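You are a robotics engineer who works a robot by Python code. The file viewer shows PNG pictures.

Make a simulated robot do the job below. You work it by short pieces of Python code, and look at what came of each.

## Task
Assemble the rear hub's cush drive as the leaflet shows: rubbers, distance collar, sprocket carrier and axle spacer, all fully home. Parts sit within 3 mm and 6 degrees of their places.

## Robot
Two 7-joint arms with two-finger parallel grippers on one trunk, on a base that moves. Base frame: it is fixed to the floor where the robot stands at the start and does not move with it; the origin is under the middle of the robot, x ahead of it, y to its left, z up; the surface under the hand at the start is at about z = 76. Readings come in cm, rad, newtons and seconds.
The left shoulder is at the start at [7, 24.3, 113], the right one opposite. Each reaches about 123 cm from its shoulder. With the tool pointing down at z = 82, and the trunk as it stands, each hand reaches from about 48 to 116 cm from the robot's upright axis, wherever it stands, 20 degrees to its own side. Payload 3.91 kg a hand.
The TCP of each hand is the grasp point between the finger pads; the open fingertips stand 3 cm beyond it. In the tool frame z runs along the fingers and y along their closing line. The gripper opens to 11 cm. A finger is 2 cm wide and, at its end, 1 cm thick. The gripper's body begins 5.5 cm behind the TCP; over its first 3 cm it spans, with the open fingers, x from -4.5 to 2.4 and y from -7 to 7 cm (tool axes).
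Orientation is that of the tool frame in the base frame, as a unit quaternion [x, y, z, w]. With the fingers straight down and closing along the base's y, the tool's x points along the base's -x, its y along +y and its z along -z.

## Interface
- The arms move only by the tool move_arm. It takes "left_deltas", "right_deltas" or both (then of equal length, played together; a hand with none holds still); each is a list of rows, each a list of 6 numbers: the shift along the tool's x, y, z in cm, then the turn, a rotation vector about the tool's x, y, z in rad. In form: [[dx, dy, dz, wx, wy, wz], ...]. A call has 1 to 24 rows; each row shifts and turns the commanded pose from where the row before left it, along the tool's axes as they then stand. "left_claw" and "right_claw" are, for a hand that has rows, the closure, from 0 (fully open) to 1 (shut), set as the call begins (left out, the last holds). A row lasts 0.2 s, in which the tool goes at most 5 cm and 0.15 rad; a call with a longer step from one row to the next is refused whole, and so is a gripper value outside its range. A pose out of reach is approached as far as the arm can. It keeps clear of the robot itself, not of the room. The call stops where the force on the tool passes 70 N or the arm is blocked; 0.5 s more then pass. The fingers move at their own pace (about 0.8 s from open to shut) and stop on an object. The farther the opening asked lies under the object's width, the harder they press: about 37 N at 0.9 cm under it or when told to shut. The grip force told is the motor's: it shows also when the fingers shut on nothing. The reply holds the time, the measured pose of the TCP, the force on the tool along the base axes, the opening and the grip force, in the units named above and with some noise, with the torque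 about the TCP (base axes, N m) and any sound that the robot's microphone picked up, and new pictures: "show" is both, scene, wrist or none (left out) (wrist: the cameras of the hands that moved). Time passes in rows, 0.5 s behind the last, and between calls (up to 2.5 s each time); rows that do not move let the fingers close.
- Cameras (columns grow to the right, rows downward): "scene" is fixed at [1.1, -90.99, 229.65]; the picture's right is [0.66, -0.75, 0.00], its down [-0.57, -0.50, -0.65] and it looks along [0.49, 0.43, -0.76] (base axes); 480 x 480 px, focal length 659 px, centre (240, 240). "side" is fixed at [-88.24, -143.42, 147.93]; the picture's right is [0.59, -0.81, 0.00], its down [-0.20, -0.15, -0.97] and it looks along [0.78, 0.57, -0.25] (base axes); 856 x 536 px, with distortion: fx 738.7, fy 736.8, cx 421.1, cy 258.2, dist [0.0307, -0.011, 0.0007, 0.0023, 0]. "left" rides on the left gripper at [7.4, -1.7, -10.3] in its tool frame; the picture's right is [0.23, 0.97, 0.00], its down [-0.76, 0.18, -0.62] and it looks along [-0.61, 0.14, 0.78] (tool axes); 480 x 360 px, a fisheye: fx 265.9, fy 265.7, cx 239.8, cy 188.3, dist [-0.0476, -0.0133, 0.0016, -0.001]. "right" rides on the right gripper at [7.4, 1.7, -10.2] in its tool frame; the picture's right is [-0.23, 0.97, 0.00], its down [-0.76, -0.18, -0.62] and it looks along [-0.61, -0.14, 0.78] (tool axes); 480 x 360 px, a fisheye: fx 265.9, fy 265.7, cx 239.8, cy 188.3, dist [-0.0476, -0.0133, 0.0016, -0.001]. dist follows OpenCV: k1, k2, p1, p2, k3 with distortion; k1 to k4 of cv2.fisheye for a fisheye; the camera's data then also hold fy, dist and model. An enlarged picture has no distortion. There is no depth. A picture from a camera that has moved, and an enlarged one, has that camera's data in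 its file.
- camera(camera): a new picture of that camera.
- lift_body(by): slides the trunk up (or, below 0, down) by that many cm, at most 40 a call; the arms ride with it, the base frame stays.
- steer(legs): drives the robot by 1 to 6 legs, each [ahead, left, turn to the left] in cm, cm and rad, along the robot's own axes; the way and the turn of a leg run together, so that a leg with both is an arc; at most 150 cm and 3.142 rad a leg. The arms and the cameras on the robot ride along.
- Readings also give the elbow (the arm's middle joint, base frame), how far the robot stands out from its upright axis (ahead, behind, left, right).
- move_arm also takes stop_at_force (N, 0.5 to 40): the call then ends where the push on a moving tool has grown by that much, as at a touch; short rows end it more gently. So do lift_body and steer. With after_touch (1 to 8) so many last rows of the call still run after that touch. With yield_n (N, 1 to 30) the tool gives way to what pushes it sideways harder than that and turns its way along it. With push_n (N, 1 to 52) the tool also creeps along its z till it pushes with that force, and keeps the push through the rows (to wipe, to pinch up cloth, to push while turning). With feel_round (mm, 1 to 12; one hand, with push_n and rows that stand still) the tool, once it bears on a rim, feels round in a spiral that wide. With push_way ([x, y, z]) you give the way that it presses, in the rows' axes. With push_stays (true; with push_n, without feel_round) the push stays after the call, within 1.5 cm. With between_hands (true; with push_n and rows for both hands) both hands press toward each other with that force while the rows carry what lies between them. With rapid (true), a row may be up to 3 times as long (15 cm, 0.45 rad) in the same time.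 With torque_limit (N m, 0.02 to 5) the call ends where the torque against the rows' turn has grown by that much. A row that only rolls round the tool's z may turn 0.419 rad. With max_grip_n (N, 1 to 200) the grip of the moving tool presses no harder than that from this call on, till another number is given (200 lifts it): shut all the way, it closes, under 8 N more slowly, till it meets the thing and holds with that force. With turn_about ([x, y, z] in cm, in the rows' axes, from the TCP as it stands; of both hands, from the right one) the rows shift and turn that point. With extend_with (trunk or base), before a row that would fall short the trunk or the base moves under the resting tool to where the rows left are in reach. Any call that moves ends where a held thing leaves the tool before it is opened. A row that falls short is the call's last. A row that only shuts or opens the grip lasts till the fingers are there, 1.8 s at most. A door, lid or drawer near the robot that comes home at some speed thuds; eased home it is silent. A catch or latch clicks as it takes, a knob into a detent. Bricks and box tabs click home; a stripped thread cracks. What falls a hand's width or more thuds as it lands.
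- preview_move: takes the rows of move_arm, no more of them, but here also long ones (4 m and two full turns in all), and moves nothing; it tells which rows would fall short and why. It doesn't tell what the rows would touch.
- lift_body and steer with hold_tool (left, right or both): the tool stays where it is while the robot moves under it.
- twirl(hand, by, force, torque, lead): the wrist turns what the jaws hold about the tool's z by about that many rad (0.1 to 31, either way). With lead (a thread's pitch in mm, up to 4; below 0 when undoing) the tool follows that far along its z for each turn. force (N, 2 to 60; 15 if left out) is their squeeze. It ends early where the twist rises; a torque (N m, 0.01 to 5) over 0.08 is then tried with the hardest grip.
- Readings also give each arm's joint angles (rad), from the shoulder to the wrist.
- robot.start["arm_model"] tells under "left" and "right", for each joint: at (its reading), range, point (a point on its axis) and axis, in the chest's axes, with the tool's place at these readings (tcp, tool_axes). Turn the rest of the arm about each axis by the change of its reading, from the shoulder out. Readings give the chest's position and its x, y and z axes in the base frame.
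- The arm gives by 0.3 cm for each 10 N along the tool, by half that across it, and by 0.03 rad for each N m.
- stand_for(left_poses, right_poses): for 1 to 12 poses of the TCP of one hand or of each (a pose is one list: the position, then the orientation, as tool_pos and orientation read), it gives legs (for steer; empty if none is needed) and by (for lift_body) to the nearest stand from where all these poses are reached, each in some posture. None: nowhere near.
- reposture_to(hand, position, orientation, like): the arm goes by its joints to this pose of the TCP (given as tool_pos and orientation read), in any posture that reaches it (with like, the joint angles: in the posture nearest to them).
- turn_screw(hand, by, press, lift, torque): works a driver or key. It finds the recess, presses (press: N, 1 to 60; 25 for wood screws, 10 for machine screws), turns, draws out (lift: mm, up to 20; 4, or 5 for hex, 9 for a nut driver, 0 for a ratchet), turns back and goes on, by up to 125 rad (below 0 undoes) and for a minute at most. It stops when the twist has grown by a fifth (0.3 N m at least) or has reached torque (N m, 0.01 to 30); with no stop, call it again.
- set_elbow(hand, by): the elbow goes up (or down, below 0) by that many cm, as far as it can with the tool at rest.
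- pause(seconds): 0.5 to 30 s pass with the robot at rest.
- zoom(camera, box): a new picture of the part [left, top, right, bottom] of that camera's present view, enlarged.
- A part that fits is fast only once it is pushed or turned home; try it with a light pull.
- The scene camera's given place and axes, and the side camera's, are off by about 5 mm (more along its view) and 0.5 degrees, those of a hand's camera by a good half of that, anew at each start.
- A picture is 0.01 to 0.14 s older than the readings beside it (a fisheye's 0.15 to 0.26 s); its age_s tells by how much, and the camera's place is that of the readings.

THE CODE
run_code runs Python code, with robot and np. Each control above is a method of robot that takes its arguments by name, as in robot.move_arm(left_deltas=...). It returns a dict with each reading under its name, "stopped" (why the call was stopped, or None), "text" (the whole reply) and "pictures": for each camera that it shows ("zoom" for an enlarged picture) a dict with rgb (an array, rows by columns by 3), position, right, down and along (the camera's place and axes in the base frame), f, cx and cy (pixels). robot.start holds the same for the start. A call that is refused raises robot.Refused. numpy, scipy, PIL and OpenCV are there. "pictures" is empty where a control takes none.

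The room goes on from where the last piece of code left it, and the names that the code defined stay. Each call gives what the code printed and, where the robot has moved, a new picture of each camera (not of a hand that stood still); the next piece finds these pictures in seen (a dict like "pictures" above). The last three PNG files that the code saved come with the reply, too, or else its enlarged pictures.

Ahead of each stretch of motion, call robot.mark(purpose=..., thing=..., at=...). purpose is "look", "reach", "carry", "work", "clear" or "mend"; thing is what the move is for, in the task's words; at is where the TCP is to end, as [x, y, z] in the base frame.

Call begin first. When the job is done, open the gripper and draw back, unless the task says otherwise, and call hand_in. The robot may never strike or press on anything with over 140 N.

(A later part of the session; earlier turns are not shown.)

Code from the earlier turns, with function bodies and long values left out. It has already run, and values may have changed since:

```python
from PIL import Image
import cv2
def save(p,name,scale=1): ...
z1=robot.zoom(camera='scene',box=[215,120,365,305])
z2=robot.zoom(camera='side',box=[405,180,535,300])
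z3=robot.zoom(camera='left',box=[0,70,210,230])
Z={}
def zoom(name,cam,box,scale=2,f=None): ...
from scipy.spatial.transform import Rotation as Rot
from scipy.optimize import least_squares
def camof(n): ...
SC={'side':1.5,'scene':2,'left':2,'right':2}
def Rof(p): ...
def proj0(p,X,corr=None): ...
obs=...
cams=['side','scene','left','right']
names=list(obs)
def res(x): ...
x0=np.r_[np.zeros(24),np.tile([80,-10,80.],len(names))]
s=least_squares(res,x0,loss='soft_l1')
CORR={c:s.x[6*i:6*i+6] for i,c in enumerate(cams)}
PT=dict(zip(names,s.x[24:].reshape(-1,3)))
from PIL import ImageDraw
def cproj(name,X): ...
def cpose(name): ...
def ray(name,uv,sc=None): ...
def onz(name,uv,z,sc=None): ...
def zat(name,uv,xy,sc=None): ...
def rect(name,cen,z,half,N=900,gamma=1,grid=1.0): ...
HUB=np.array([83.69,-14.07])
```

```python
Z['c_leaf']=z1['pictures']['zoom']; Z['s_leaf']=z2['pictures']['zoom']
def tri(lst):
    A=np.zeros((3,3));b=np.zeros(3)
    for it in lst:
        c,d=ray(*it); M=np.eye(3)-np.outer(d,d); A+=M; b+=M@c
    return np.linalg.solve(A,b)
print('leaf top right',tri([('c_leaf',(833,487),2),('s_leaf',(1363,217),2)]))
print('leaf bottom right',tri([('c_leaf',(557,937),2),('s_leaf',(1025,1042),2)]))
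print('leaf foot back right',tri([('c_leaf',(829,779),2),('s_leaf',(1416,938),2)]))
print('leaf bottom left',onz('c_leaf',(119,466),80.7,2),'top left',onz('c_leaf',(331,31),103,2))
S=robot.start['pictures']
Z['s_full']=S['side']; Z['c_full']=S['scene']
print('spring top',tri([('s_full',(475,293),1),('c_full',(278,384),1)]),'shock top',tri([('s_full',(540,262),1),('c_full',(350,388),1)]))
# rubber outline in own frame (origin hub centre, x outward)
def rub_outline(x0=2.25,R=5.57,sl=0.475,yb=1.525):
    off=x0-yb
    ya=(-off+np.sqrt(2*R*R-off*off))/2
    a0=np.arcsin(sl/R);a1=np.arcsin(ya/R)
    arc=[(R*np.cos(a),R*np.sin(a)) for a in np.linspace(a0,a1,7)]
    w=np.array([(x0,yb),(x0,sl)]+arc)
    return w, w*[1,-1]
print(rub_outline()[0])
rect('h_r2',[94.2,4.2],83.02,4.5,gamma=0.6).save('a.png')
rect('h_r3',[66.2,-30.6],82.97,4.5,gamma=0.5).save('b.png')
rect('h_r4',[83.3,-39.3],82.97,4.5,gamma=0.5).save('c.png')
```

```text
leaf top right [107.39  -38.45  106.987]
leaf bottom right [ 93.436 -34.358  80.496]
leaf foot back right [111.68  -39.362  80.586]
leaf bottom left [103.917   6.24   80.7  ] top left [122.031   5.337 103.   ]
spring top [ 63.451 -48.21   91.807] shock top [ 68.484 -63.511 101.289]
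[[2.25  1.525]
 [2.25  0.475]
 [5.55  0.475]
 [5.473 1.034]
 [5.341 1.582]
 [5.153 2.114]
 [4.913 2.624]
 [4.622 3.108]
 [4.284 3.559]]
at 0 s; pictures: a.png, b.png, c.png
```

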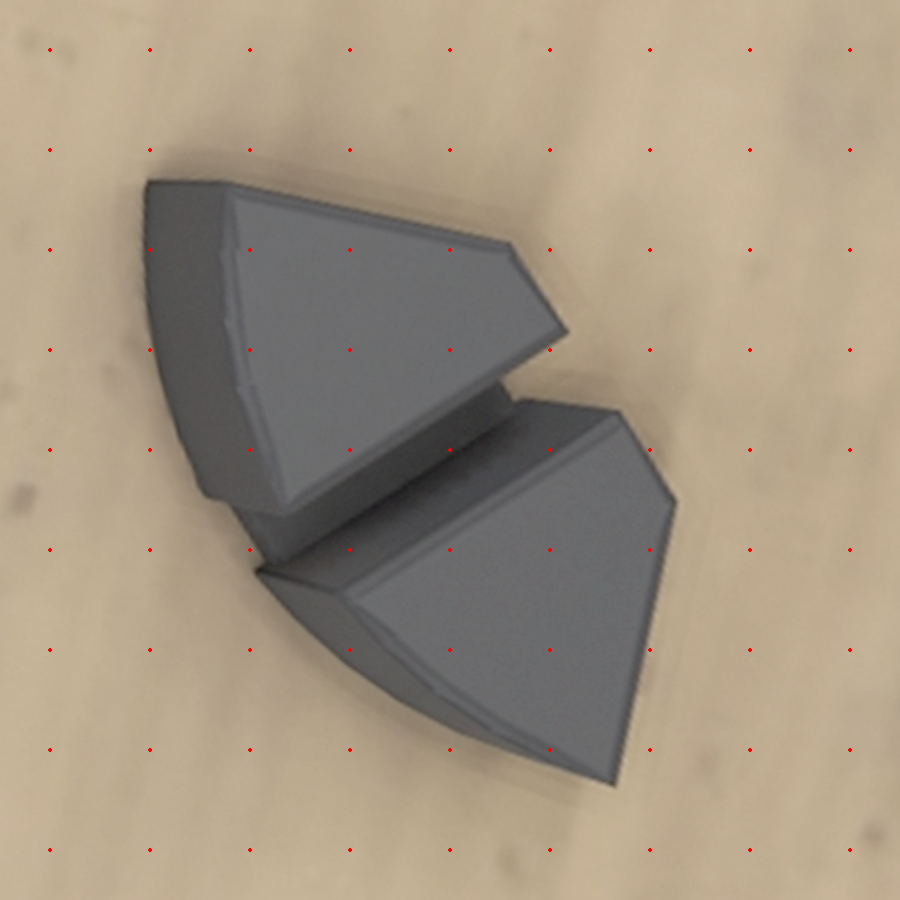

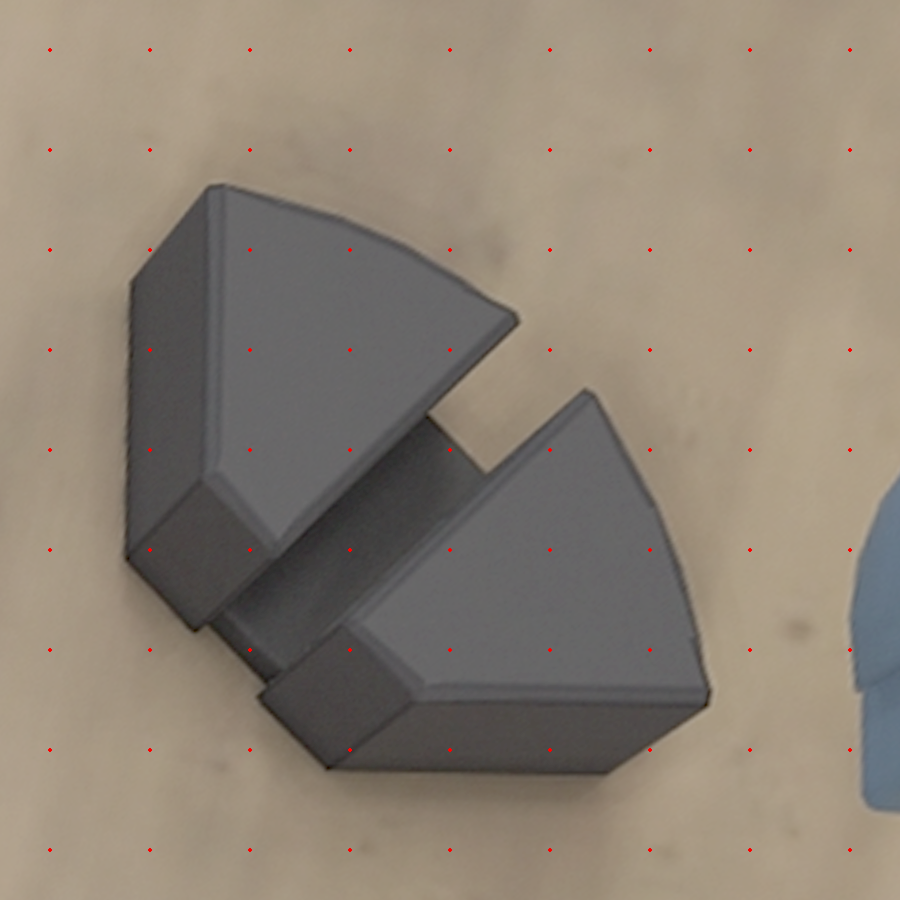

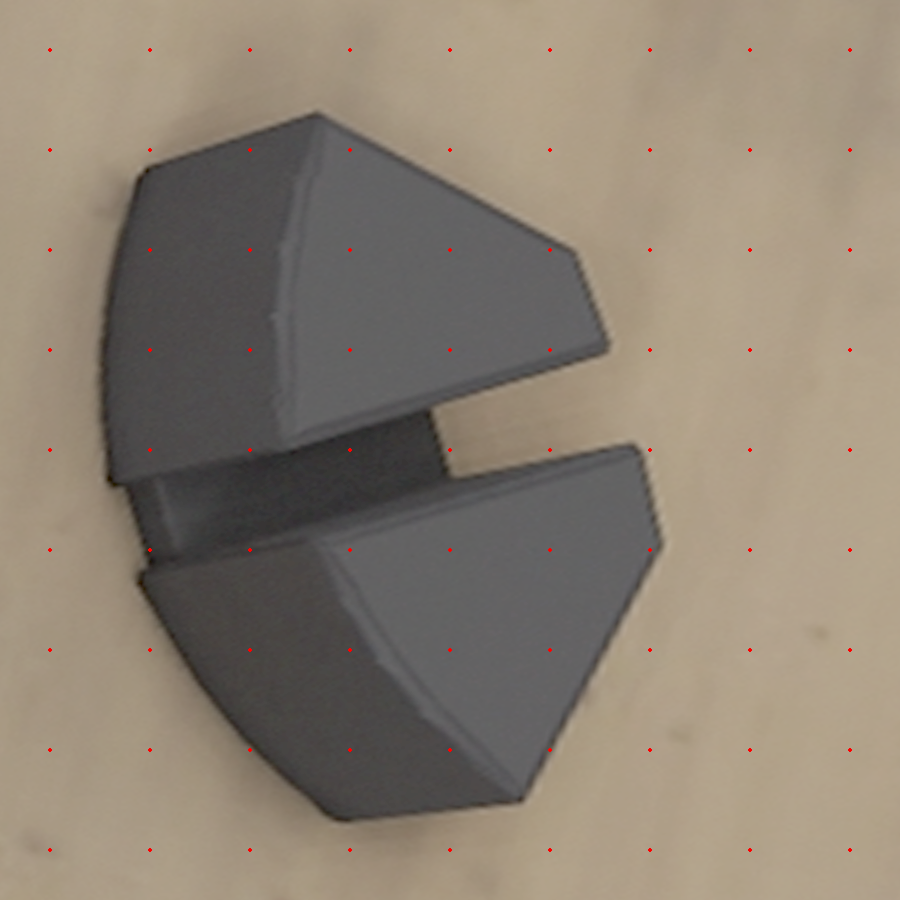

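```python
RL=np.array([(4.29,3.55),(2.25,1.525),(2.25,.475),(5.55,.475),(5.55,-.475),(2.25,-.475),(2.25,-1.525),(4.29,-3.55)])
def R2(a): return np.array([[np.cos(a),-np.sin(a)],[np.sin(a),np.cos(a)]])
def fit2(L,W):
    l=L-L.mean(0);w=W-W.mean(0)
    a=np.arctan2((l[:,0]*w[:,1]-l[:,1]*w[:,0]).sum(),(l*w).sum())
    t=W.mean(0)-R2(a)@L.mean(0); return t,a,(W-(L@R2(a).T+t))@R2(a)
def px2w(px,cen,half=4.5,N=900):
    px=np.array(px,float); return np.c_[cen[0]+px[:,0]/N*2*half-half,cen[1]-(px[:,1]/N*2*half-half)]
RUB={}
for n,cen,px in [('r1',(76.5,20.7),[(634,133),(379,273),(350,377),(668,462),(643,555),(324,465),(295,566),(437,815)]),
 ('r2',(94.2,4.2),[(615,785),(677,502),(619,411),(340,592),(287,513),(568,332),(512,243),(228,183)]),
 ('r3',(66.2,-30.6),[(210,186),(204,477),(279,552),(520,322),(585,390),(342,620),(415,699),(709,703)]),
 ('r4',(83.3,-39.3),[(521,801),(663,545),(636,444),(312,540),(285,449),(609,350),(575,250),(317,113)])]:
    t,a,r=fit2(RL,px2w(px,cen)); RUB[n]=(t+R2(a)@[3.9,0],np.degrees(a)); print(n,RUB[n],np.abs(r).max())
for n in ['ribA','ribB','ribC']:
    d=PT[n][:2]-HUB; print(n,np.degrees(np.arctan2(d[1],d[0])),np.hypot(*d))

LAST=dict(robot.start)
def Rdown(ydeg):
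    a=np.radians(ydeg); y=np.array([np.cos(a),np.sin(a),0]); z=np.array([0,0,-1.]); return np.c_[np.cross(y,z),y,z]
def pose(h,r=None):
    r=r or LAST; return np.array(r[h+'_tool_pos'],float),Rot.from_quat(r[h+'_orientation']).as_matrix()
def yaw(R): return np.degrees(np.arctan2(R[1,1],R[0,1]))
def rows_from(p0,R0,Ps,Rs):
    rows=[];p,R=p0,R0
    for P,Q in zip(Ps,Rs):
        rows.append(list(R.T@(P-p))+list(Rot.from_matrix(R.T@Q).as_rotvec())); p,R=P,Q
    return [[float(v) for v in r] for r in rows]
def plan(h,way,R1=None,vmax=4.0,wmax=0.13,n=None,blend=3.0,rot=(0,1),start=None):
    """smooth path through the corner points way (rounded by blend), eased at both ends"""
    p0,R0=start or pose(h); R1=R0 if R1 is None else R1
    pts=[p0]+[np.array(w,float) for w in way]; dense=[pts[0]]
    for i in range(1,len(pts)-1):
        a,b,c=pts[i-1:i+2]; la,lc=np.linalg.norm(a-b),np.linalg.norm(c-b)
        bl=blend[i-1] if hasattr(blend,'__len__') else blend
        ra=min(bl,la*(1 if i==1 else .5)); rc=min(bl,lc*(1 if i==len(pts)-2 else .5))
        A=b+(a-b)/la*ra; C=b+(c-b)/lc*rc
        dense+=[(1-t)**2*A+2*t*(1-t)*b+t*t*C for t in np.linspace(0,1,12)]
    dense.append(pts[-1]); dense=np.array(dense)
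    s=np.r_[0,np.cumsum(np.linalg.norm(np.diff(dense,axis=0),axis=1)+1e-9)]; L=s[-1]
    rv=Rot.from_matrix(R0.T@R1).as_rotvec()
    def mk(n):
        t=np.linspace(0,1,400); v=np.clip(np.minimum(t,1-t)/0.25,0,1); v=0.12+0.88*np.sin(v*np.pi/2); u=np.cumsum(v);u=(u-u[0])/(u[-1]-u[0])
        u=np.interp(np.arange(1,n+1)/n,t,u)
        Ps=np.array([np.interp(u*L,s,dense[:,k]) for k in range(3)]).T
        w=np.clip((u-rot[0])/(rot[1]-rot[0]),0,1)
        Rs=[R0@Rot.from_rotvec(rv*x).as_matrix() for x in w]
        return rows_from(p0,R0,Ps,Rs)
    if n: return mk(n)
    for n in range(1,80):
        r=np.array(mk(n))
        if np.linalg.norm(r[:,:3],axis=1).max()<=vmax and np.linalg.norm(r[:,3:],axis=1).max()<=wmax: return r.tolist()
def report(h,r):
    p,R=pose(h,r)
    print('t',r['t'],h,'pos',p,'yaw %.2f'%yaw(R),'ztilt',np.degrees(R[:2,2]),'F',r[h+'_contact_force'],'T',r[h+'_wrist_torque'],'gap',r[h+'_finger_gap'],'grip',r[h+'_gripper_force'],'stopped',r['stopped'])
    for l in r['text'].split('\n'):
        if not any(l.startswith(k) for k in('t:','left_','right_','trunk','robot x','stands','chest')): print('  |',l)
def mv(h,rows,gap=None,**kw):
    global LAST
    a={h+'_deltas':rows}
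    if gap is not None: a[h+'_claw']=float(np.clip(1-gap/11,0,1))
    r=robot.move_arm(**a,**kw); LAST={**LAST,**r}; report(h,r); return r
def go(h,way,R1=None,gap=None,kw={},**pk):
    rows=plan(h,way,R1,**pk); print('rows',len(rows))
    assert len(rows)<=24
    return mv(h,rows,gap,**kw)
ZT=80.5
c,a=RUB['r1']
rows=plan('left',[[*c,92.0]],Rdown(a),wmax=0.14); print(len(rows))
print(robot.preview_move(left_deltas=rows)['text'])
```

```text
r1 (array([76.966, 20.556]), np.float64(-15.859343433193608)) 0.03515999192659126
r2 (array([94.243,  4.078]), np.float64(-147.2531962629804)) 0.03477914957489211
r3 (array([ 66.007, -30.818]), np.float64(43.800635358938145)) 0.04454445172057099
r4 (array([ 83.396, -39.255]), np.float64(-163.40322444332855)) 0.05489262745353258
ribA 119.43979797116485 5.682569974669484
ribB -149.88160745656782 5.686012457610707
ribC 29.886418741410065 5.699970889284478
16
every row is in reach
at 0 s; pictures: scene, side
```

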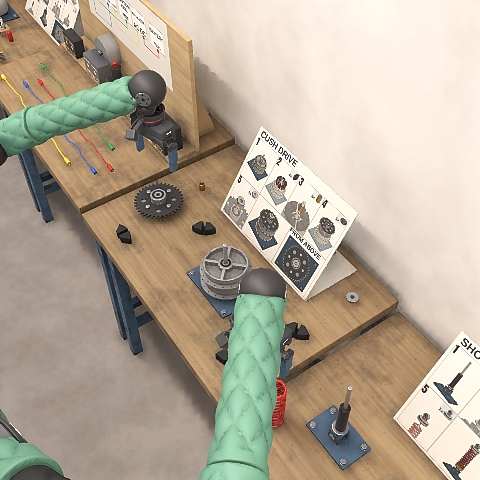

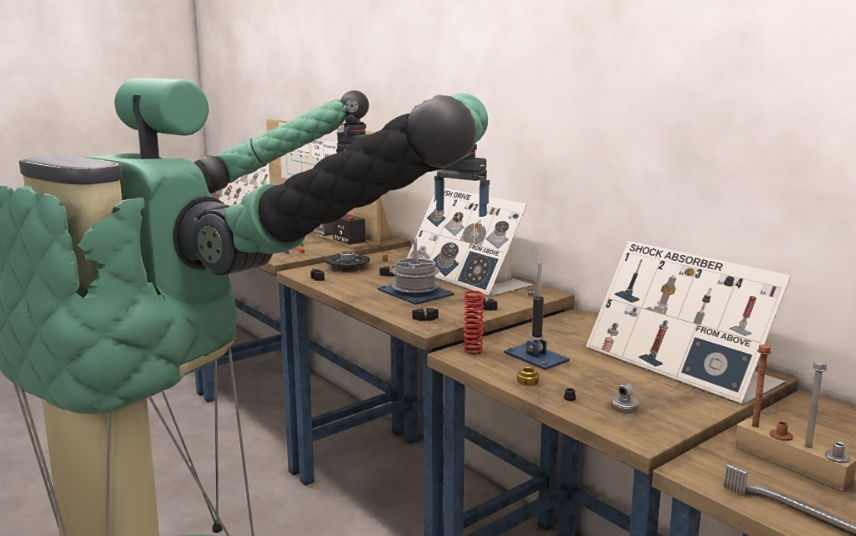

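```python
PA=np.array([-15.2,74.8,164.8,254.8])
def pocket(a,r=3.9): return HUB+r*np.array([np.cos(np.radians(a)),np.sin(np.radians(a))])
def chain(h,lst):
    p0,R0=pose(h); rows=rows_from(p0,R0,[np.array(p,float) for p,y in lst],[Rdown(y) for p,y in lst])
    print(robot.preview_move(**{h+'_deltas':rows})['text'])
c1,a1=RUB['r1']; c2,a2=RUB['r2']
chain('left',[([*c1,89],a1),([*c1,85.2],a1),([*c1,104],a1),([*pocket(-15.2),104],-15.2),([*pocket(-15.2),93],-15.2),([*pocket(-15.2),104],-15.2),([*c2,95],a2+180),([*c2,85],a2+180),([*c2,97],a2+180),([*pocket(164.8),97],-15.2),([*pocket(164.8),93],-15.2)])
robot.mark(purpose='reach',thing='first rubber',at=[*c1,85.2])
r=go('left',[[*c1,96],[*c1,89.0]],Rdown(a1),gap=5.5,wmax=0.14,blend=6,rot=(0,0.95))
print(r['left_joint angles'],r['left_elbow'],r['chest position'])
```

```text
every row is in reach
rows 17
t 4.7 left pos [77.07 20.6  89.15] yaw -15.69 ztilt [ 0.23  -0.113] F [-0.8, 0.1, 0.3] T [0.0, 0.04, 0.03] gap 5.5 grip 0.1 stopped None
  | left joints allow a turn about the tool's z of: [2.094, -3.84]
[1.447, 0.817, -1.485, 1.833, 1.48, -1.58, -0.833] [46.53, 61.24, 108.24] [0.79, -0.15, 112.89]
at 5 s; pictures: scene, left, side
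```

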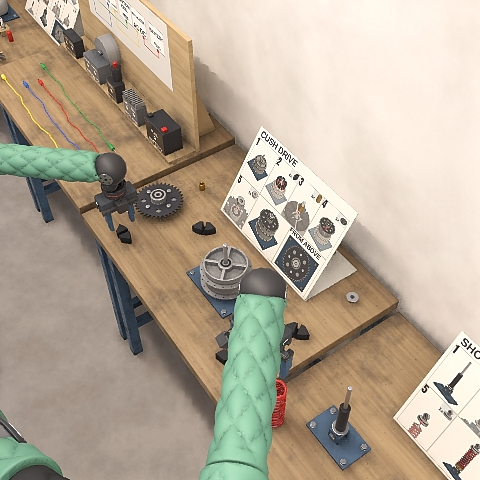

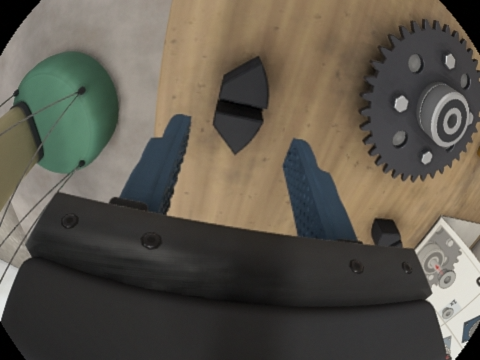

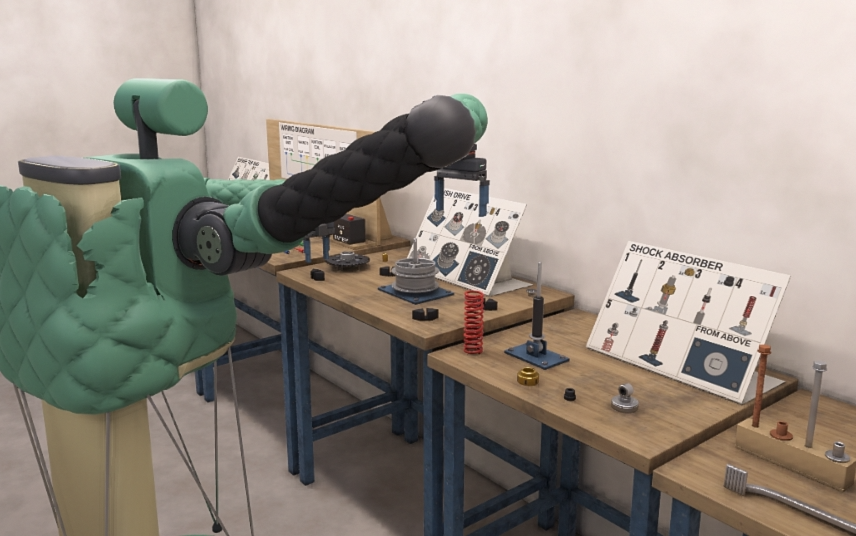

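```python
def zoom(name,cam,box,scale=None,sv=True):
    z=robot.zoom(camera=cam,box=[float(b) for b in box])
    p=z['pictures']['zoom']; p['cam']=cam; p['rd']={k:v for k,v in z.items() if k not in('pictures',)}; p['last']={k:v for k,v in LAST.items() if k not in('pictures','arm_model')}; Z[name]=p
    if sv: save(p,name+'.png',scale or SC[cam])
    return p
def fullproj(cam,X,p=None):
    p=p or seen.get(cam) or S[cam]
    R=Rof(p); c=np.array(p['position'],float); corr=CORR[cam]; c=c+R@corr[:3]; R=R@Rot.from_rotvec(corr[3:6]).as_matrix()
    Y=(np.atleast_2d(X)-c)@R
    if p.get('model')=='fisheye':
        r=np.hypot(Y[:,0],Y[:,1]); th=np.arctan2(r,Y[:,2]); k=p['dist']; td=th*(1+k[0]*th**2+k[1]*th**4+k[2]*th**6+k[3]*th**8)
        return np.c_[p['f']*td*Y[:,0]/r+p['cx'],p['fy']*td*Y[:,1]/r+p['cy']]
    return np.c_[p['f']*Y[:,0]/Y[:,2]+p['cx'],p['f']*Y[:,1]/Y[:,2]+p['cy']]
def zoomat(name,cam,X,half,sv=False):
    p=robot.camera(camera=cam)['pictures'][cam]
    u,v=fullproj(cam,X,p)[0]; d=np.linalg.norm(np.array(X)-p['position']); hp=half/d*p['f']
    H,W=p['rgb'].shape[:2]
    return zoom(name,cam,[max(0,u-hp),max(0,v-hp),min(W,u+hp),min(H,v+hp)],sv=sv)
def rub_lines(c,adeg,ztop,h=2.5):
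    out=[]
    for w in rub_outline():
        W=(w-[3.9,0])@R2(np.radians(adeg)).T+c; W=np.r_[W,W[:1]]
        out.append(np.c_[W,np.full(len(W),ztop)])
        if h: out.append(np.c_[W,np.full(len(W),ztop-h)])
    return out
def finger_lines(h,r=None):
    r=r or LAST; p,R=pose(h,r); g=r[h+'_finger_gap']/2; out=[]
    for s in(1,-1):
        for x in(1,-1): out.append(np.array([(x,s*g,-4),(x,s*g,3),(x,s*(g+1),3),(x,s*(g+1),0),(x,s*(g+1.5),0),(x,s*(g+1.5),-4)])@R.T+p)
        out.append(np.array([(1,s*g,3),(-1,s*g,3),(-1,s*(g+1),3),(1,s*(g+1),3)])@R.T+p)
    return out
def circ(c,r,z,n=72):
    a=np.linspace(0,2*np.pi,n+1); return np.c_[c[0]+r*np.cos(a),c[1]+r*np.sin(a),np.full(n+1,z)]
def overlay(name,lines,out=None,gamma=0.7,col=(0,255,0)):
    p=Z[name]; sc=SC[p.get('cam',camof(name))]
    im=Image.fromarray((255*(p['rgb']/255.)**gamma).astype(np.uint8)); im=im.resize((int(im.width*sc),int(im.height*sc)),Image.LANCZOS); d=ImageDraw.Draw(im)
    for L in lines: d.line([tuple(x) for x in cproj(name,L)*sc],fill=col,width=1)
    im.save(out or name+'_o.png')
for cam in['left','side','scene']:
    n='A1_'+cam; zoomat(n,cam,[*c1,84.5],6.0); overlay(n,rub_lines(c1,a1,83.02)+finger_lines('left'))
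print(Z['A1_left']['rd'])
```

```text
{'stopped': None, 'text': '2.05 times; it has an f, cx and cy of its own', '2.05 times; it has an f, cx and cy of its own': ''}
at 5 s; pictures: A1_left_o.png, A1_side_o.png, A1_scene_o.png
```

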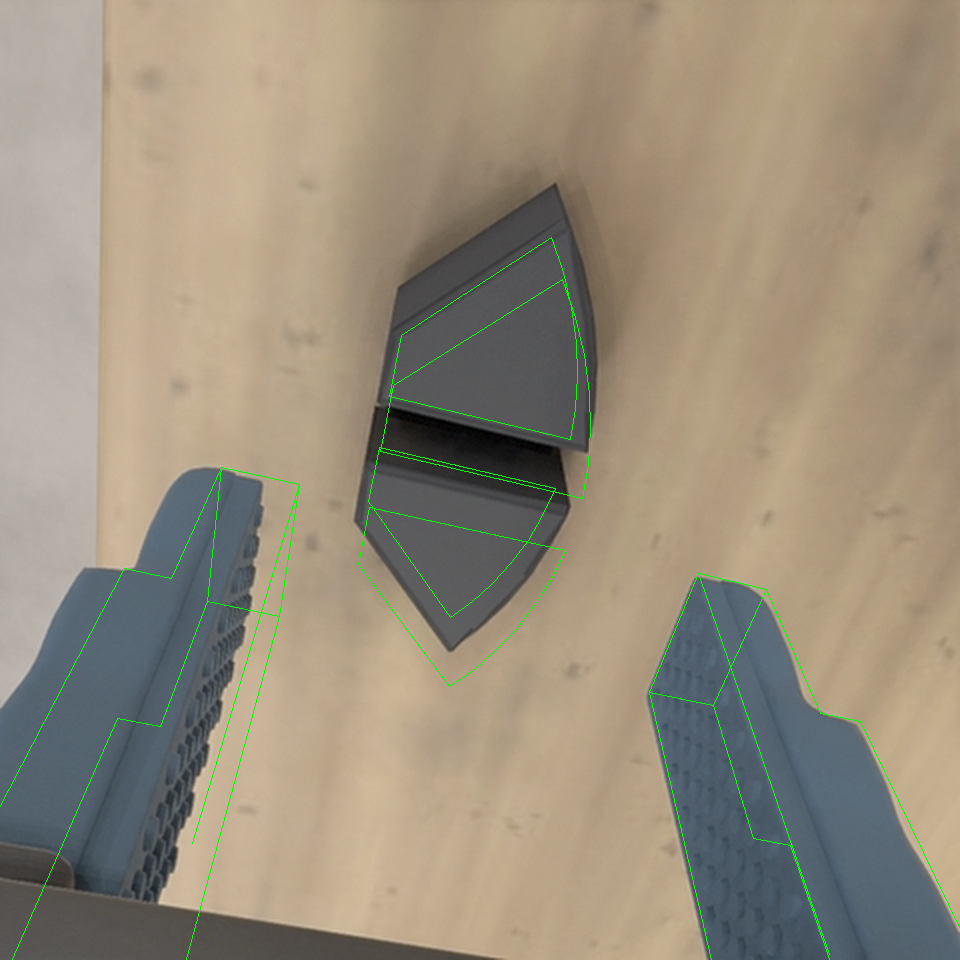

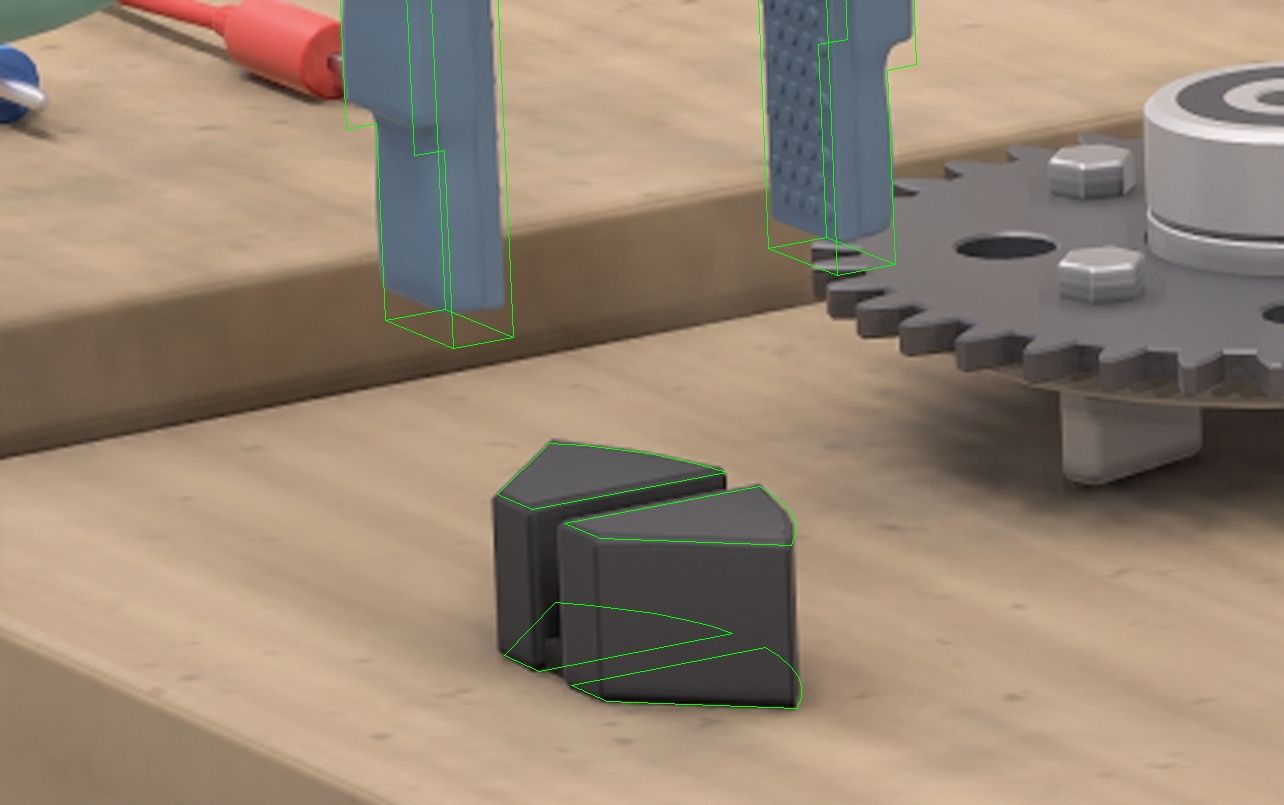

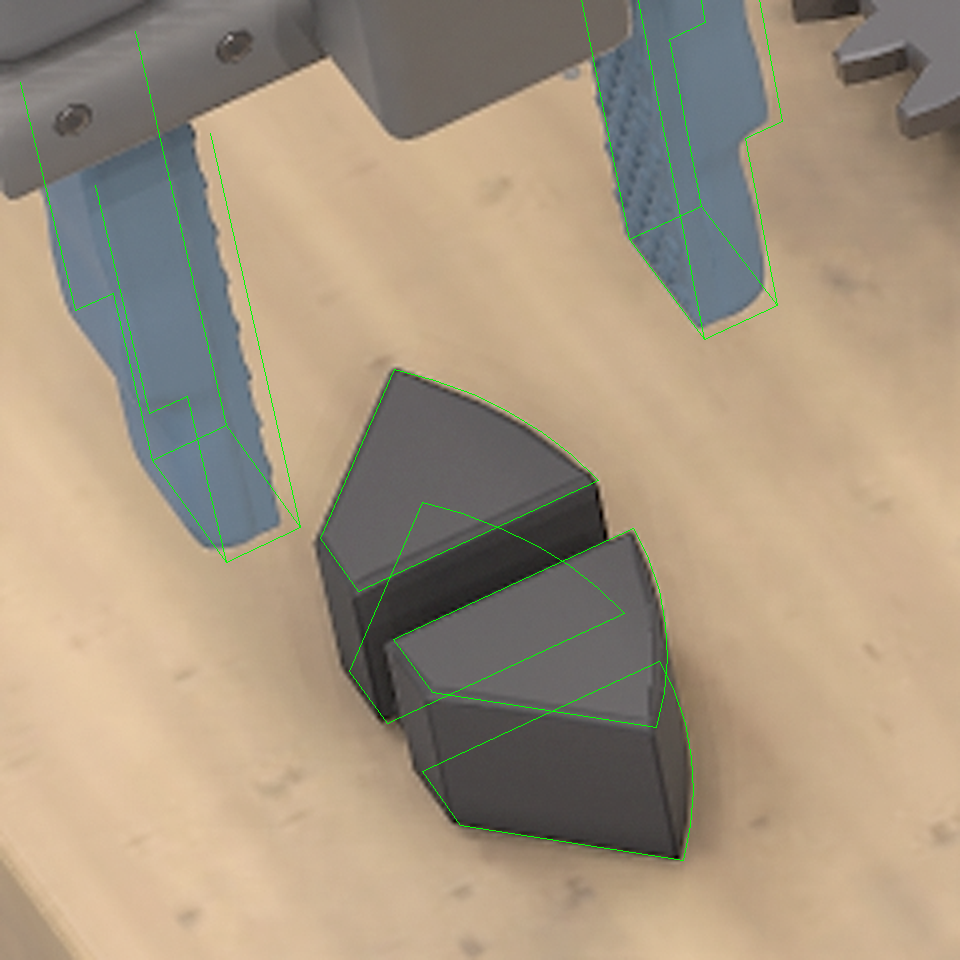

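```python
for i in range(4):
    r=robot.camera(camera='left'); p=r['pictures']['left']; print(p['position'],p['along'],p['right'])
print(r['text'], r.keys())
print(Z['A1_left']['position'],Z['A1_left']['along'])
p,R=pose('left'); print(R.T@(Z['A1_left']['position']-p), R.T@Z['A1_left']['along'])
p,R=pose('left',robot.start); print(R.T@(S['left']['position']-p), R.T@S['left']['along'])
p,R=pose('right',robot.start); print(R.T@(S['right']['position']-p), R.T@S['right']['along'])
zoom('hr_f1','right',[100,140,170,210]); zoom('hr_f2','right',[310,100,380,170])
zoom('A1_car','left',[350,10,480,190])
print(Z['hr_f1']['position'],Z['hr_f1']['along'], pose('right'))
```

```text
[77.18 28.13 99.53] [-0.023 -0.623 -0.782] [ 0.999 -0.043  0.005]
[77.18 28.13 99.53] [-0.023 -0.623 -0.782] [ 0.999 -0.043  0.005]
[77.18 28.13 99.53] [-0.023 -0.623 -0.782] [ 0.999 -0.043  0.005]
[77.18 28.13 99.53] [-0.023 -0.623 -0.782] [ 0.999 -0.043  0.005]
taken dict_keys(['stopped', 'text', 'taken', 'pictures'])
[77.18 28.13 99.53] [-0.023 -0.623 -0.782]
[  7.271  -1.884 -10.394] [-0.605  0.143  0.783]
[  7.27   -1.679 -10.313] [-0.607  0.141  0.782]
[  7.42   1.72 -10.36] [-0.608 -0.14   0.782]
[ 48.56 -46.73 126.64] [ 0.607 -0.139 -0.782] (array([ 55.97, -48.43, 116.27]), array([[-1.,  0.,  0.],
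       [ 0.,  1.,  0.],
       [ 0.,  0., -1.]]))
at 5 s; pictures: hr_f1.png, hr_f2.png, A1_car.png
```

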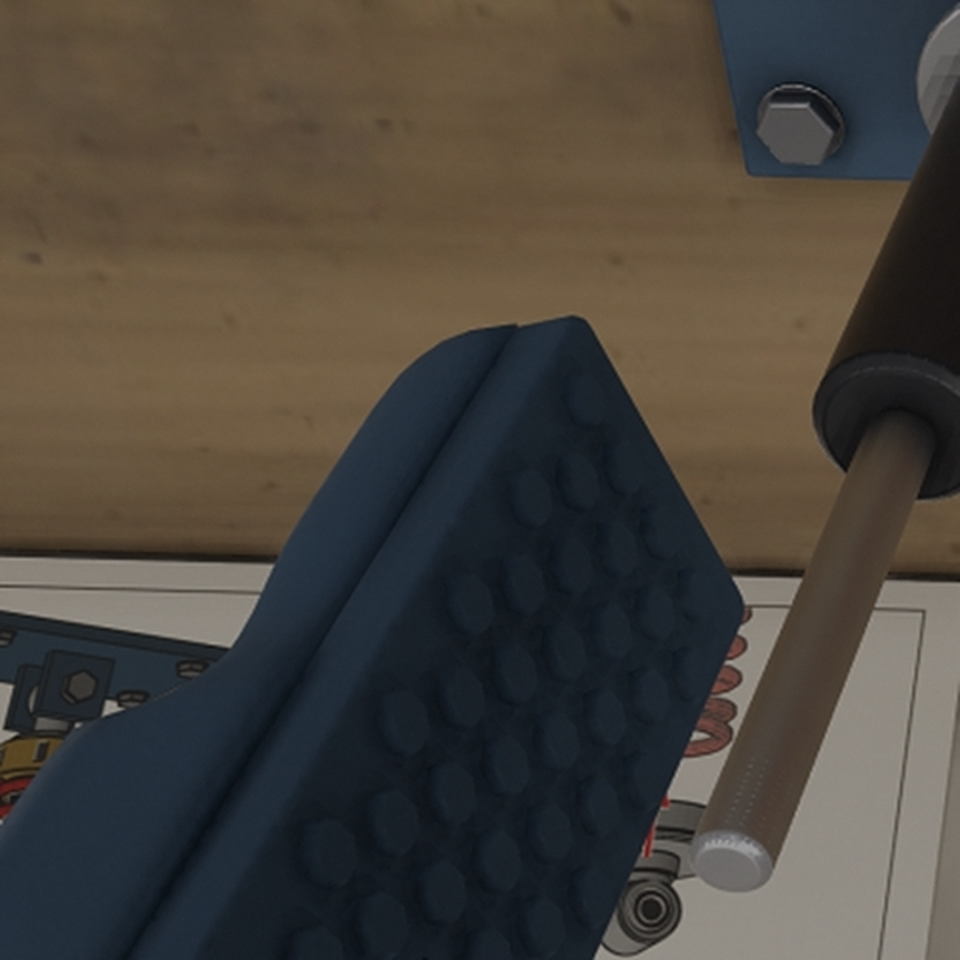

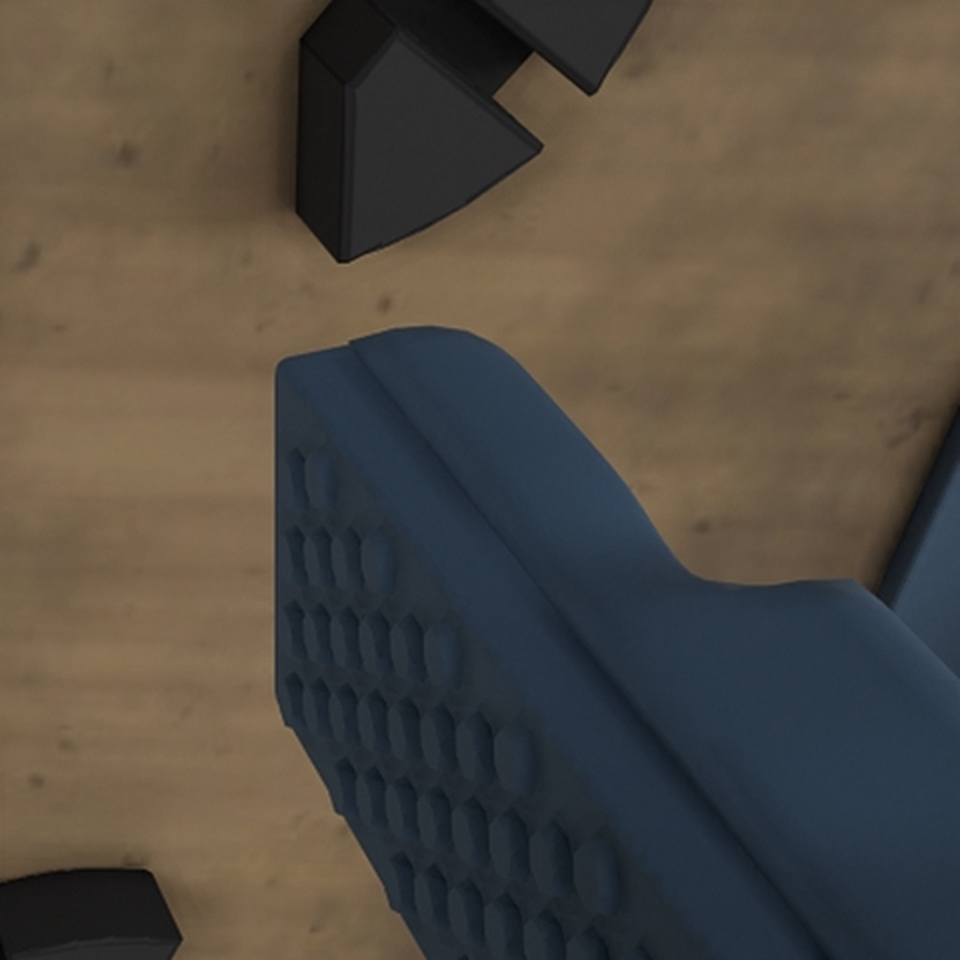

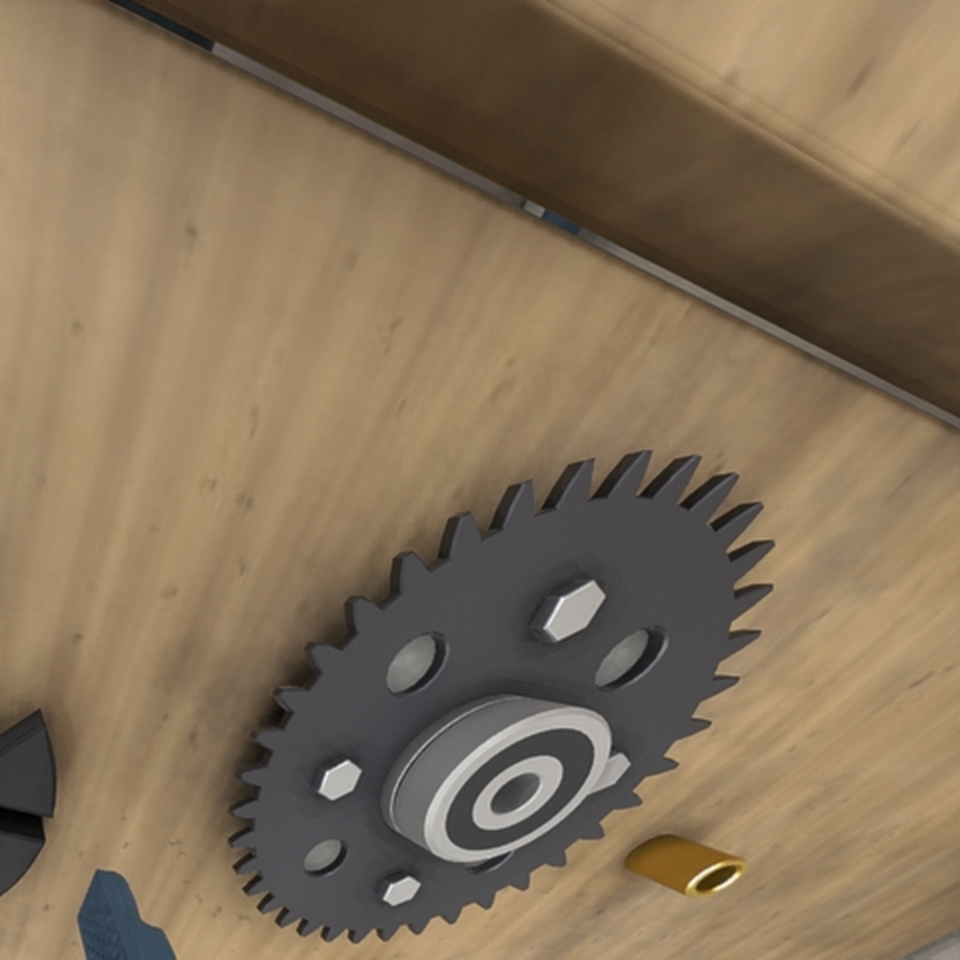

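```python
Z['h_leaf']=z3['pictures']['zoom']
def mount(h):
    s=1 if h=='left' else -1
    r=np.array([s*0.2273,0.9738,0]); a=np.array([-0.6076,s*0.1418,0.7815]); a-=r*(r@a)/(r@r); r/=np.linalg.norm(r); a/=np.linalg.norm(a)
    return np.array([7.36,-s*1.72,-10.3 if h=='left' else -10.24]),np.c_[r,np.cross(a,r),a]
def tool_of(p,h):
    m,M=mount(h); R=Rof(p)@M.T; return np.array(p['position'])-R@m,R
TP={'L0':(*tool_of(S['left'],'left'),11.0),'R0':(*tool_of(S['right'],'right'),11.0),'A1':(*tool_of(Z['A1_left'],'left'),5.5),'R1':(*tool_of(Z['hr_f1'],'right'),11.0)}
for k,v in TP.items(): print(k,v[0],yaw(v[1]),np.degrees(v[1][:2,2]))
obs['car']['A1_car']=(513,794); obs['cb4']['A1_car']=(572,609); obs['cb1']['A1_car']=(340,779); obs['cb2']['A1_car']=(401,888); obs['col']['A1_car']=(717,878)
obs['r1a'].update({'A1_left':(568,226),'A1_side':(552,441),'A1_scene':(394,369)})
obs['r1b'].update({'A1_left':(451,651),'A1_side':(793,545),'A1_scene':(655,728)})
obs['r1D']={'A1_left':(588,451),'A1_side':(725,472),'A1_scene':(597,482)}
obs['r1E']={'A1_left':(570,506),'A1_side':(760,486),'A1_scene':(633,531)}
obs['r1G']={'A1_left':(355,521),'A1_side':(598,543),'A1_scene':(428,697),'h_r1':(465,336)}
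obs['r3b']['hr_f2']=(343,263)
FO=[('A1','A1_left',1,-1,(263,481)),('A1','A1_left',1,1,(698,576)),('A1','A1_left',-1,1,(647,693)),
    ('A1','A1_side',-1,-1,(504,307)),('A1','A1_side',1,1,(771,214)),('A1','A1_side',-1,1,(836,238)),
    ('A1','A1_scene',-1,-1,(280,524)),('A1','A1_scene',-1,1,(699,327)),('A1','A1_scene',1,1,(629,238)),
    ('R0','s_fing',1,1,(385,681)),('R0','s_fing',-1,1,(434,672)),('R0','s_fing',1,-1,(826,742)),
    ('L0','c_fing',1,1,(220,641)),('L0','c_fing',-1,1,(279,601)),('L0','c_fing',1,-1,(563,858)),
    ('L0','h_car',1,1,(787,777)),('L0','h_leaf',1,-1,(788,460)),
    ('R1','hr_f1',1,-1,(580,314)),('R1','hr_f1',-1,-1,(746,608)),('R1','hr_f2',1,1,(277,361)),('R1','hr_f2',-1,1,(277,700))]
def cm(im): return Z[im].get('cam',camof(im))
def bundle(verbose=True):
    global CORR,PT,FS
    names=list(obs)
    def fpt(t,sx,sy,fs):
        p,R,g=TP[t]; return p+R@np.array([sx*fs[0],sy*(g/2+fs[1]),fs[2]])
    def res(x):
        C={c:x[6*i:6*i+6] for i,c in enumerate(cams)}; fs=x[24:27]
        P=x[27:].reshape(-1,3); r=[]
        for n,X in zip(names,P):
            for im,uv in obs[n].items():
                c=cm(im); r+=list((proj0(Z[im],X,C[c])[0]*SC[c]-uv)/2.0)
        for t,im,sx,sy,uv in FO:
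            c=cm(im); r+=list((proj0(Z[im],fpt(t,sx,sy,fs),C[c])[0]*SC[c]-uv)/3.0)
        for c in cams:
            sp,sr=(0.5,0.008) if c in('side','scene') else (0.3,0.005)
            r+=list(C[c][:3]/np.array([sp,sp,sp*(2 if c in('side','scene') else 1)]))+list(C[c][3:]/sr)
        r+=list((fs-[1,0.03,3])/[0.05,0.05,0.1])
        return np.array(r)
    x0=np.r_[np.concatenate([CORR[c] for c in cams]),1,0,3,np.concatenate([PT[n] if n in PT else tri([(im,uv) for im,uv in obs[n].items()]) for n in names])]
    s=least_squares(res,x0,loss='soft_l1')
    CORR={c:s.x[6*i:6*i+6] for i,c in enumerate(cams)}; FS=s.x[24:27]
    PT=dict(zip(names,s.x[27:].reshape(-1,3)))
    for c in cams: print(c,CORR[c][:3],np.degrees(CORR[c][3:]))
    print('FS',FS,'cost',s.cost)
    for n in names: print(n,PT[n],{im:np.round(cproj(im,PT[n])[0]*SC[cm(im)]-uv,1).tolist() for im,uv in obs[n].items()} if verbose else '')
    if verbose:
        for t,im,sx,sy,uv in FO: print(t,im,sx,sy,np.round(cproj(im,fpt(t,sx,sy,FS))[0]*SC[cm(im)]-uv,1))
bundle()
```

```text
L0 [ 83.915   9.114 116.469] 89.9877039788166 [-0.028  0.088]
R0 [ 55.94  -48.43  116.387] 89.9988087975738 [0.002 0.115]
A1 [76.907 20.584 89.225] -15.589372797580033 [0.266 0.029]
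R1 [ 55.911 -48.418 116.388] 90.00547149444424 [-0.053  0.176]
side [-0.51  -0.523 -0.553] [-0.337 -0.155  0.195]
scene [ 0.041 -0.09   1.106] [-0.07  -0.019  0.577]
left [-0.065  0.168  0.62 ] [-0.107  0.337 -0.01 ]
right [ 0.278 -0.302  0.43 ] [ 0.353 -0.014 -0.12 ]
FS [0.961 0.089 2.961] cost 42.40540177386837
axle [ 83.929 -13.77   96.805] {'c_hub': [-0.4, -1.0], 's_hub': [-0.5, 1.6], 'h_hub': [-0.1, -0.8], 'hr_hub': [-0.6, 2.0]}
bA [80.015 -4.237 81.236] {'c_hub': [-0.9, -0.0], 's_hub': [0.4, -0.1], 'h_hub': [-0.8, 0.1], 'hr_hub': [1.0, 1.1], 's_left': [0.3, 1.1]}
bB [ 75.803 -20.064  81.214] {'c_hub': [0.1, 0.5], 's_hub': [-0.5, 0.0], 'h_hub': [-0.3, -0.1], 'hr_hub': [2.5, 1.8], 's_right': [0.8, 1.1]}
col [107.236  17.052  82.381] {'c_left': [-0.4, 0.9], 's_left': [-0.0, 0.3], 's_hub': [-0.7, -1.1], 'h_col': [0.2, 1.8], 'hr_hub': [-0.1, 0.4], 'A1_car': [-6.9, -0.1]}
car [93.155 22.158 85.085] {'c_left': [-0.1, 1.7], 's_left': [0.5, -0.4], 'h_car': [0.3, -0.0], 'A1_car': [0.4, -0.2]}
cb1 [88.658 22.262 83.368] {'c_left': [1.3, -0.2], 's_left': [0.5, 0.1], 'h_car': [1.5, 0.3], 'A1_car': [-1.2, 0.4]}
cb2 [93.086 17.673 83.342] {'c_left': [0.9, -0.3], 's_left': [-0.3, 0.5], 'h_car': [0.9, 0.8], 'A1_car': [-1.5, 1.4]}
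cb3 [97.689 22.085 83.342] {'c_left': [-0.5, 1.0], 's_left': [0.2, -0.2], 'h_car': [0.0, 0.5]}
cb4 [93.29  26.729 83.324] {'c_left': [1.2, 0.6], 's_left': [-0.8, 0.1], 'h_car': [1.8, 2.6], 'A1_car': [-0.9, 1.1]}
sp [102.032 -43.949  81.419] {'c_right': [0.2, 1.2], 's_right': [0.5, -0.2], 'hr_sp': [0.8, 0.2]}
hubc [ 83.875 -13.778  89.324] {'c_hub': [0.2, -1.2], 's_hub': [-0.8, -0.0], 'h_hub': [-0.3, -0.2], 'hr_hub': [-1.2, -1.0]}
r2a [92.172  7.173 82.374] {'h_r2': [-0.2, -0.0], 'c_left': [-1.0, -1.3], 'hr_hub': [-0.1, -0.9], 's_left': [0.5, 0.3]}
r2b [96.018  1.169 82.369] {'h_r2': [-0.1, -0.2], 'c_left': [-1.8, -3.7], 'hr_hub': [-2.8, -0.1]}
r2c [94.986  6.589 82.399] {'h_r2': [0.3, -0.4], 'c_left': [1.3, -0.9]}
r2d [96.539  4.023 82.571] {'h_r2': [0.3, -0.5], 'c_left': [1.5, -1.2]}
r1a [78.518 24.202 82.487] {'h_r1': [-0.5, -3.2], 'c_left': [0.6, -0.8], 's_left': [-1.0, -0.7], 'A1_left': [2.0, -1.0], 'A1_side': [-0.6, -0.6], 'A1_scene': [1.0, 0.8]}
r1b [76.551 17.388 82.47 ] {'h_r1': [-1.6, 0.7], 'c_left': [-5.9, 3.3], 's_left': [-0.8, 3.2], 'A1_left': [0.9, 1.2], 'A1_side': [-2.0, -0.8], 'A1_scene': [0.0, -0.5]}
r3a [ 63.905 -27.692  82.456] {'h_r3': [0.4, -0.2], 's_right': [1.3, 0.2]}
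r3b [ 68.838 -32.855  82.464] {'h_r3': [-0.0, 0.2], 's_right': [-0.7, 0.0], 'hr_f2': [-0.3, 0.0]}
r4a [ 84.101 -42.592  82.349] {'h_r4': [0.3, -0.5], 'c_right': [1.3, 0.1], 's_right': [-0.3, -0.5]}
r4c [ 85.366 -40.029  82.536] {'h_r4': [0.4, 0.3], 'c_right': [0.2, 1.0]}
r4d [ 84.603 -37.126  82.428] {'h_r4': [-0.2, -0.1], 'c_right': [-0.1, -0.4]}
ribA [81.088 -8.818 89.239] {'c_hub': [0.6, -0.9], 'h_hub': [0.8, -1.3], 's_hub': [0.6, 0.2], 'hr_hub': [0.0, -0.3]}
ribB [ 78.962 -16.618  89.244] {'c_hub': [-2.1, -0.6], 'h_hub': [-1.2, 1.3], 'hr_hub': [-1.6, -1.1]}
ribC [ 88.835 -10.938  89.263] {'c_hub': [0.0, 0.7], 'h_hub': [-0.8, 1.9], 'hr_hub': [0.8, -0.9]}
r1D [78.877 20.941 82.436] {'A1_left': [0.6, 0.6], 'A1_side': [0.6, 0.7], 'A1_scene': [-1.3, -0.3]}
r1E [78.622 20.008 82.421] {'A1_left': [1.2, 1.7], 'A1_side': [-0.8, 1.4], 'A1_scene': [-0.6, -0.6]}
r1G [75.121 19.924 82.403] {'A1_left': [2.3, -0.3], 'A1_side': [0.4, -0.4], 'A1_scene': [0.4, 0.4], 'h_r1': [1.1, -1.2]}
A1 A1_left 1 -1 [-2.  -0.7]
A1 A1_left 1 1 [-2.7 -0.6]
A1 A1_left -1 1 [-0.2  1.8]
A1 A1_side -1 -1 [ 1.9 -3.4]
A1 A1_side 1 1 [ 2.3 -1.6]
A1 A1_side -1 1 [4.  0.6]
A1 A1_scene -1 -1 [1.5 1.2]
A1 A1_scene -1 1 [0.3 1.6]
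A1 A1_scene 1 1 [-3.  -5.4]
R0 s_fing 1 1 [-0.4 -0.5]
R0 s_fing -1 1 [ 1.  -5.7]
R0 s_fing 1 -1 [-2.6  0.2]
L0 c_fing 1 1 [0.3 3.1]
L0 c_fing -1 1 [1.2 0.9]
L0 c_fing 1 -1 [1.8 1.1]
L0 h_car 1 1 [-2.5 -3.7]
L0 h_leaf 1 -1 [-2.1 -0.4]
R1 hr_f1 1 -1 [0.8 1.5]
R1 hr_f1 -1 -1 [-1.7 -0.6]
R1 hr_f2 1 1 [0.1 0.4]
R1 hr_f2 -1 1 [ 0.2 -1.5]
at 5 s; pictures: none, as the robot has not moved
```

```python
OLD={'left':np.r_[-0.1,0.153,-0.03,np.radians([-0.31,0.123,-0.26])],'right':np.r_[-0.003,-0.145,0.052,np.radians([0.147,0.064,-0.174])]}
RUV={}
for n,cen,z,px in [('r1',(76.5,20.7),83.02,[(634,133),(379,273),(350,377),(668,462),(643,555),(324,465),(295,566),(437,815)]),
 ('r2',(94.2,4.2),83.02,[(615,785),(677,502),(619,411),(340,592),(287,513),(568,332),(512,243),(228,183)]),
 ('r3',(66.2,-30.6),82.97,[(210,186),(204,477),(279,552),(520,322),(585,390),(342,620),(415,699),(709,703)]),
 ('r4',(83.3,-39.3),82.97,[(521,801),(663,545),(636,444),(312,540),(285,449),(609,350),(575,250),(317,113)])]:
    im='h_'+n; RUV[n]=proj0(Z[im],np.c_[px2w(px,cen),np.full(8,z)],OLD[cm(im)])*2
def refit(ztop):
    for n in RUV:
        W=np.array([onz('h_'+n,uv,ztop)[:2] for uv in RUV[n]]); t,a,r=fit2(RL,W); RUB[n]=(t+R2(a)@[3.9,0],np.degrees(a)); print(n,RUB[n],np.abs(r).max())
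refit(82.42)
t,a,r=fit2(RL[[0,7,3,4,6]],np.array([PT[k][:2] for k in('r1a','r1b','r1D','r1E','r1G')])); print(t+R2(a)@[3.9,0],np.degrees(a))
print('table z', zat('s_right',(68,541),PT['r3a']),zat('s_right',(306,527),PT['r3b']),zat('s_right',(847,456),PT['r4a']),zat('s_left',(283,589),PT['r1b']),zat('s_left',(1014,516),PT['r2a']))
def pose(h,r=None):
    return tool_of(robot.camera(camera=h)['pictures'][h],h)
def finger_lines(h,r=None):
    p,R=pose(h); g=LAST[h+'_finger_gap']/2; out=[]
    for s in(1,-1):
        for x in(1,-1): out.append(np.array([(x,s*g,-4),(x,s*g,3),(x,s*(g+1),3),(x,s*(g+1),0),(x,s*(g+1.5),0),(x,s*(g+1.5),-4)])@R.T+p)
        out.append(np.array([(1,s*g,3),(-1,s*g,3),(-1,s*(g+1),3),(1,s*(g+1),3)])@R.T+p)
    return out
c1,a1=RUB['r1']
overlay('A1_left',rub_lines(c1,a1,82.42)+finger_lines('left'))
overlay('A1_side',rub_lines(c1,a1,82.42)+finger_lines('left'))
print(pose('left'))
```

```text
r1 (array([77.169, 20.943]), np.float64(-15.943305186411095)) 0.03150365939571354
r2 (array([94.43 ,  4.396]), np.float64(-147.38086428493267)) 0.030817195504564958
r3 (array([ 66.088, -30.546]), np.float64(43.655618972794)) 0.05128885213193843
r4 (array([ 83.45, -39.04]), np.float64(-163.53110840741115)) 0.05235975549240067
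[77.155 20.921] -16.116860927379506
table z [ 63.89  -27.672  79.939] [ 68.853 -32.878  80.026] [ 84.116 -42.619  79.959] [76.533 17.406 80.013] [92.15   7.199 79.884]
(array([76.907, 20.584, 89.225]), array([[ 0.269,  0.963,  0.005],
       [ 0.963, -0.269,  0.001],
       [ 0.002,  0.004, -1.   ]]))
at 5 s; pictures: A1_left_o.png, A1_side_o.png
```

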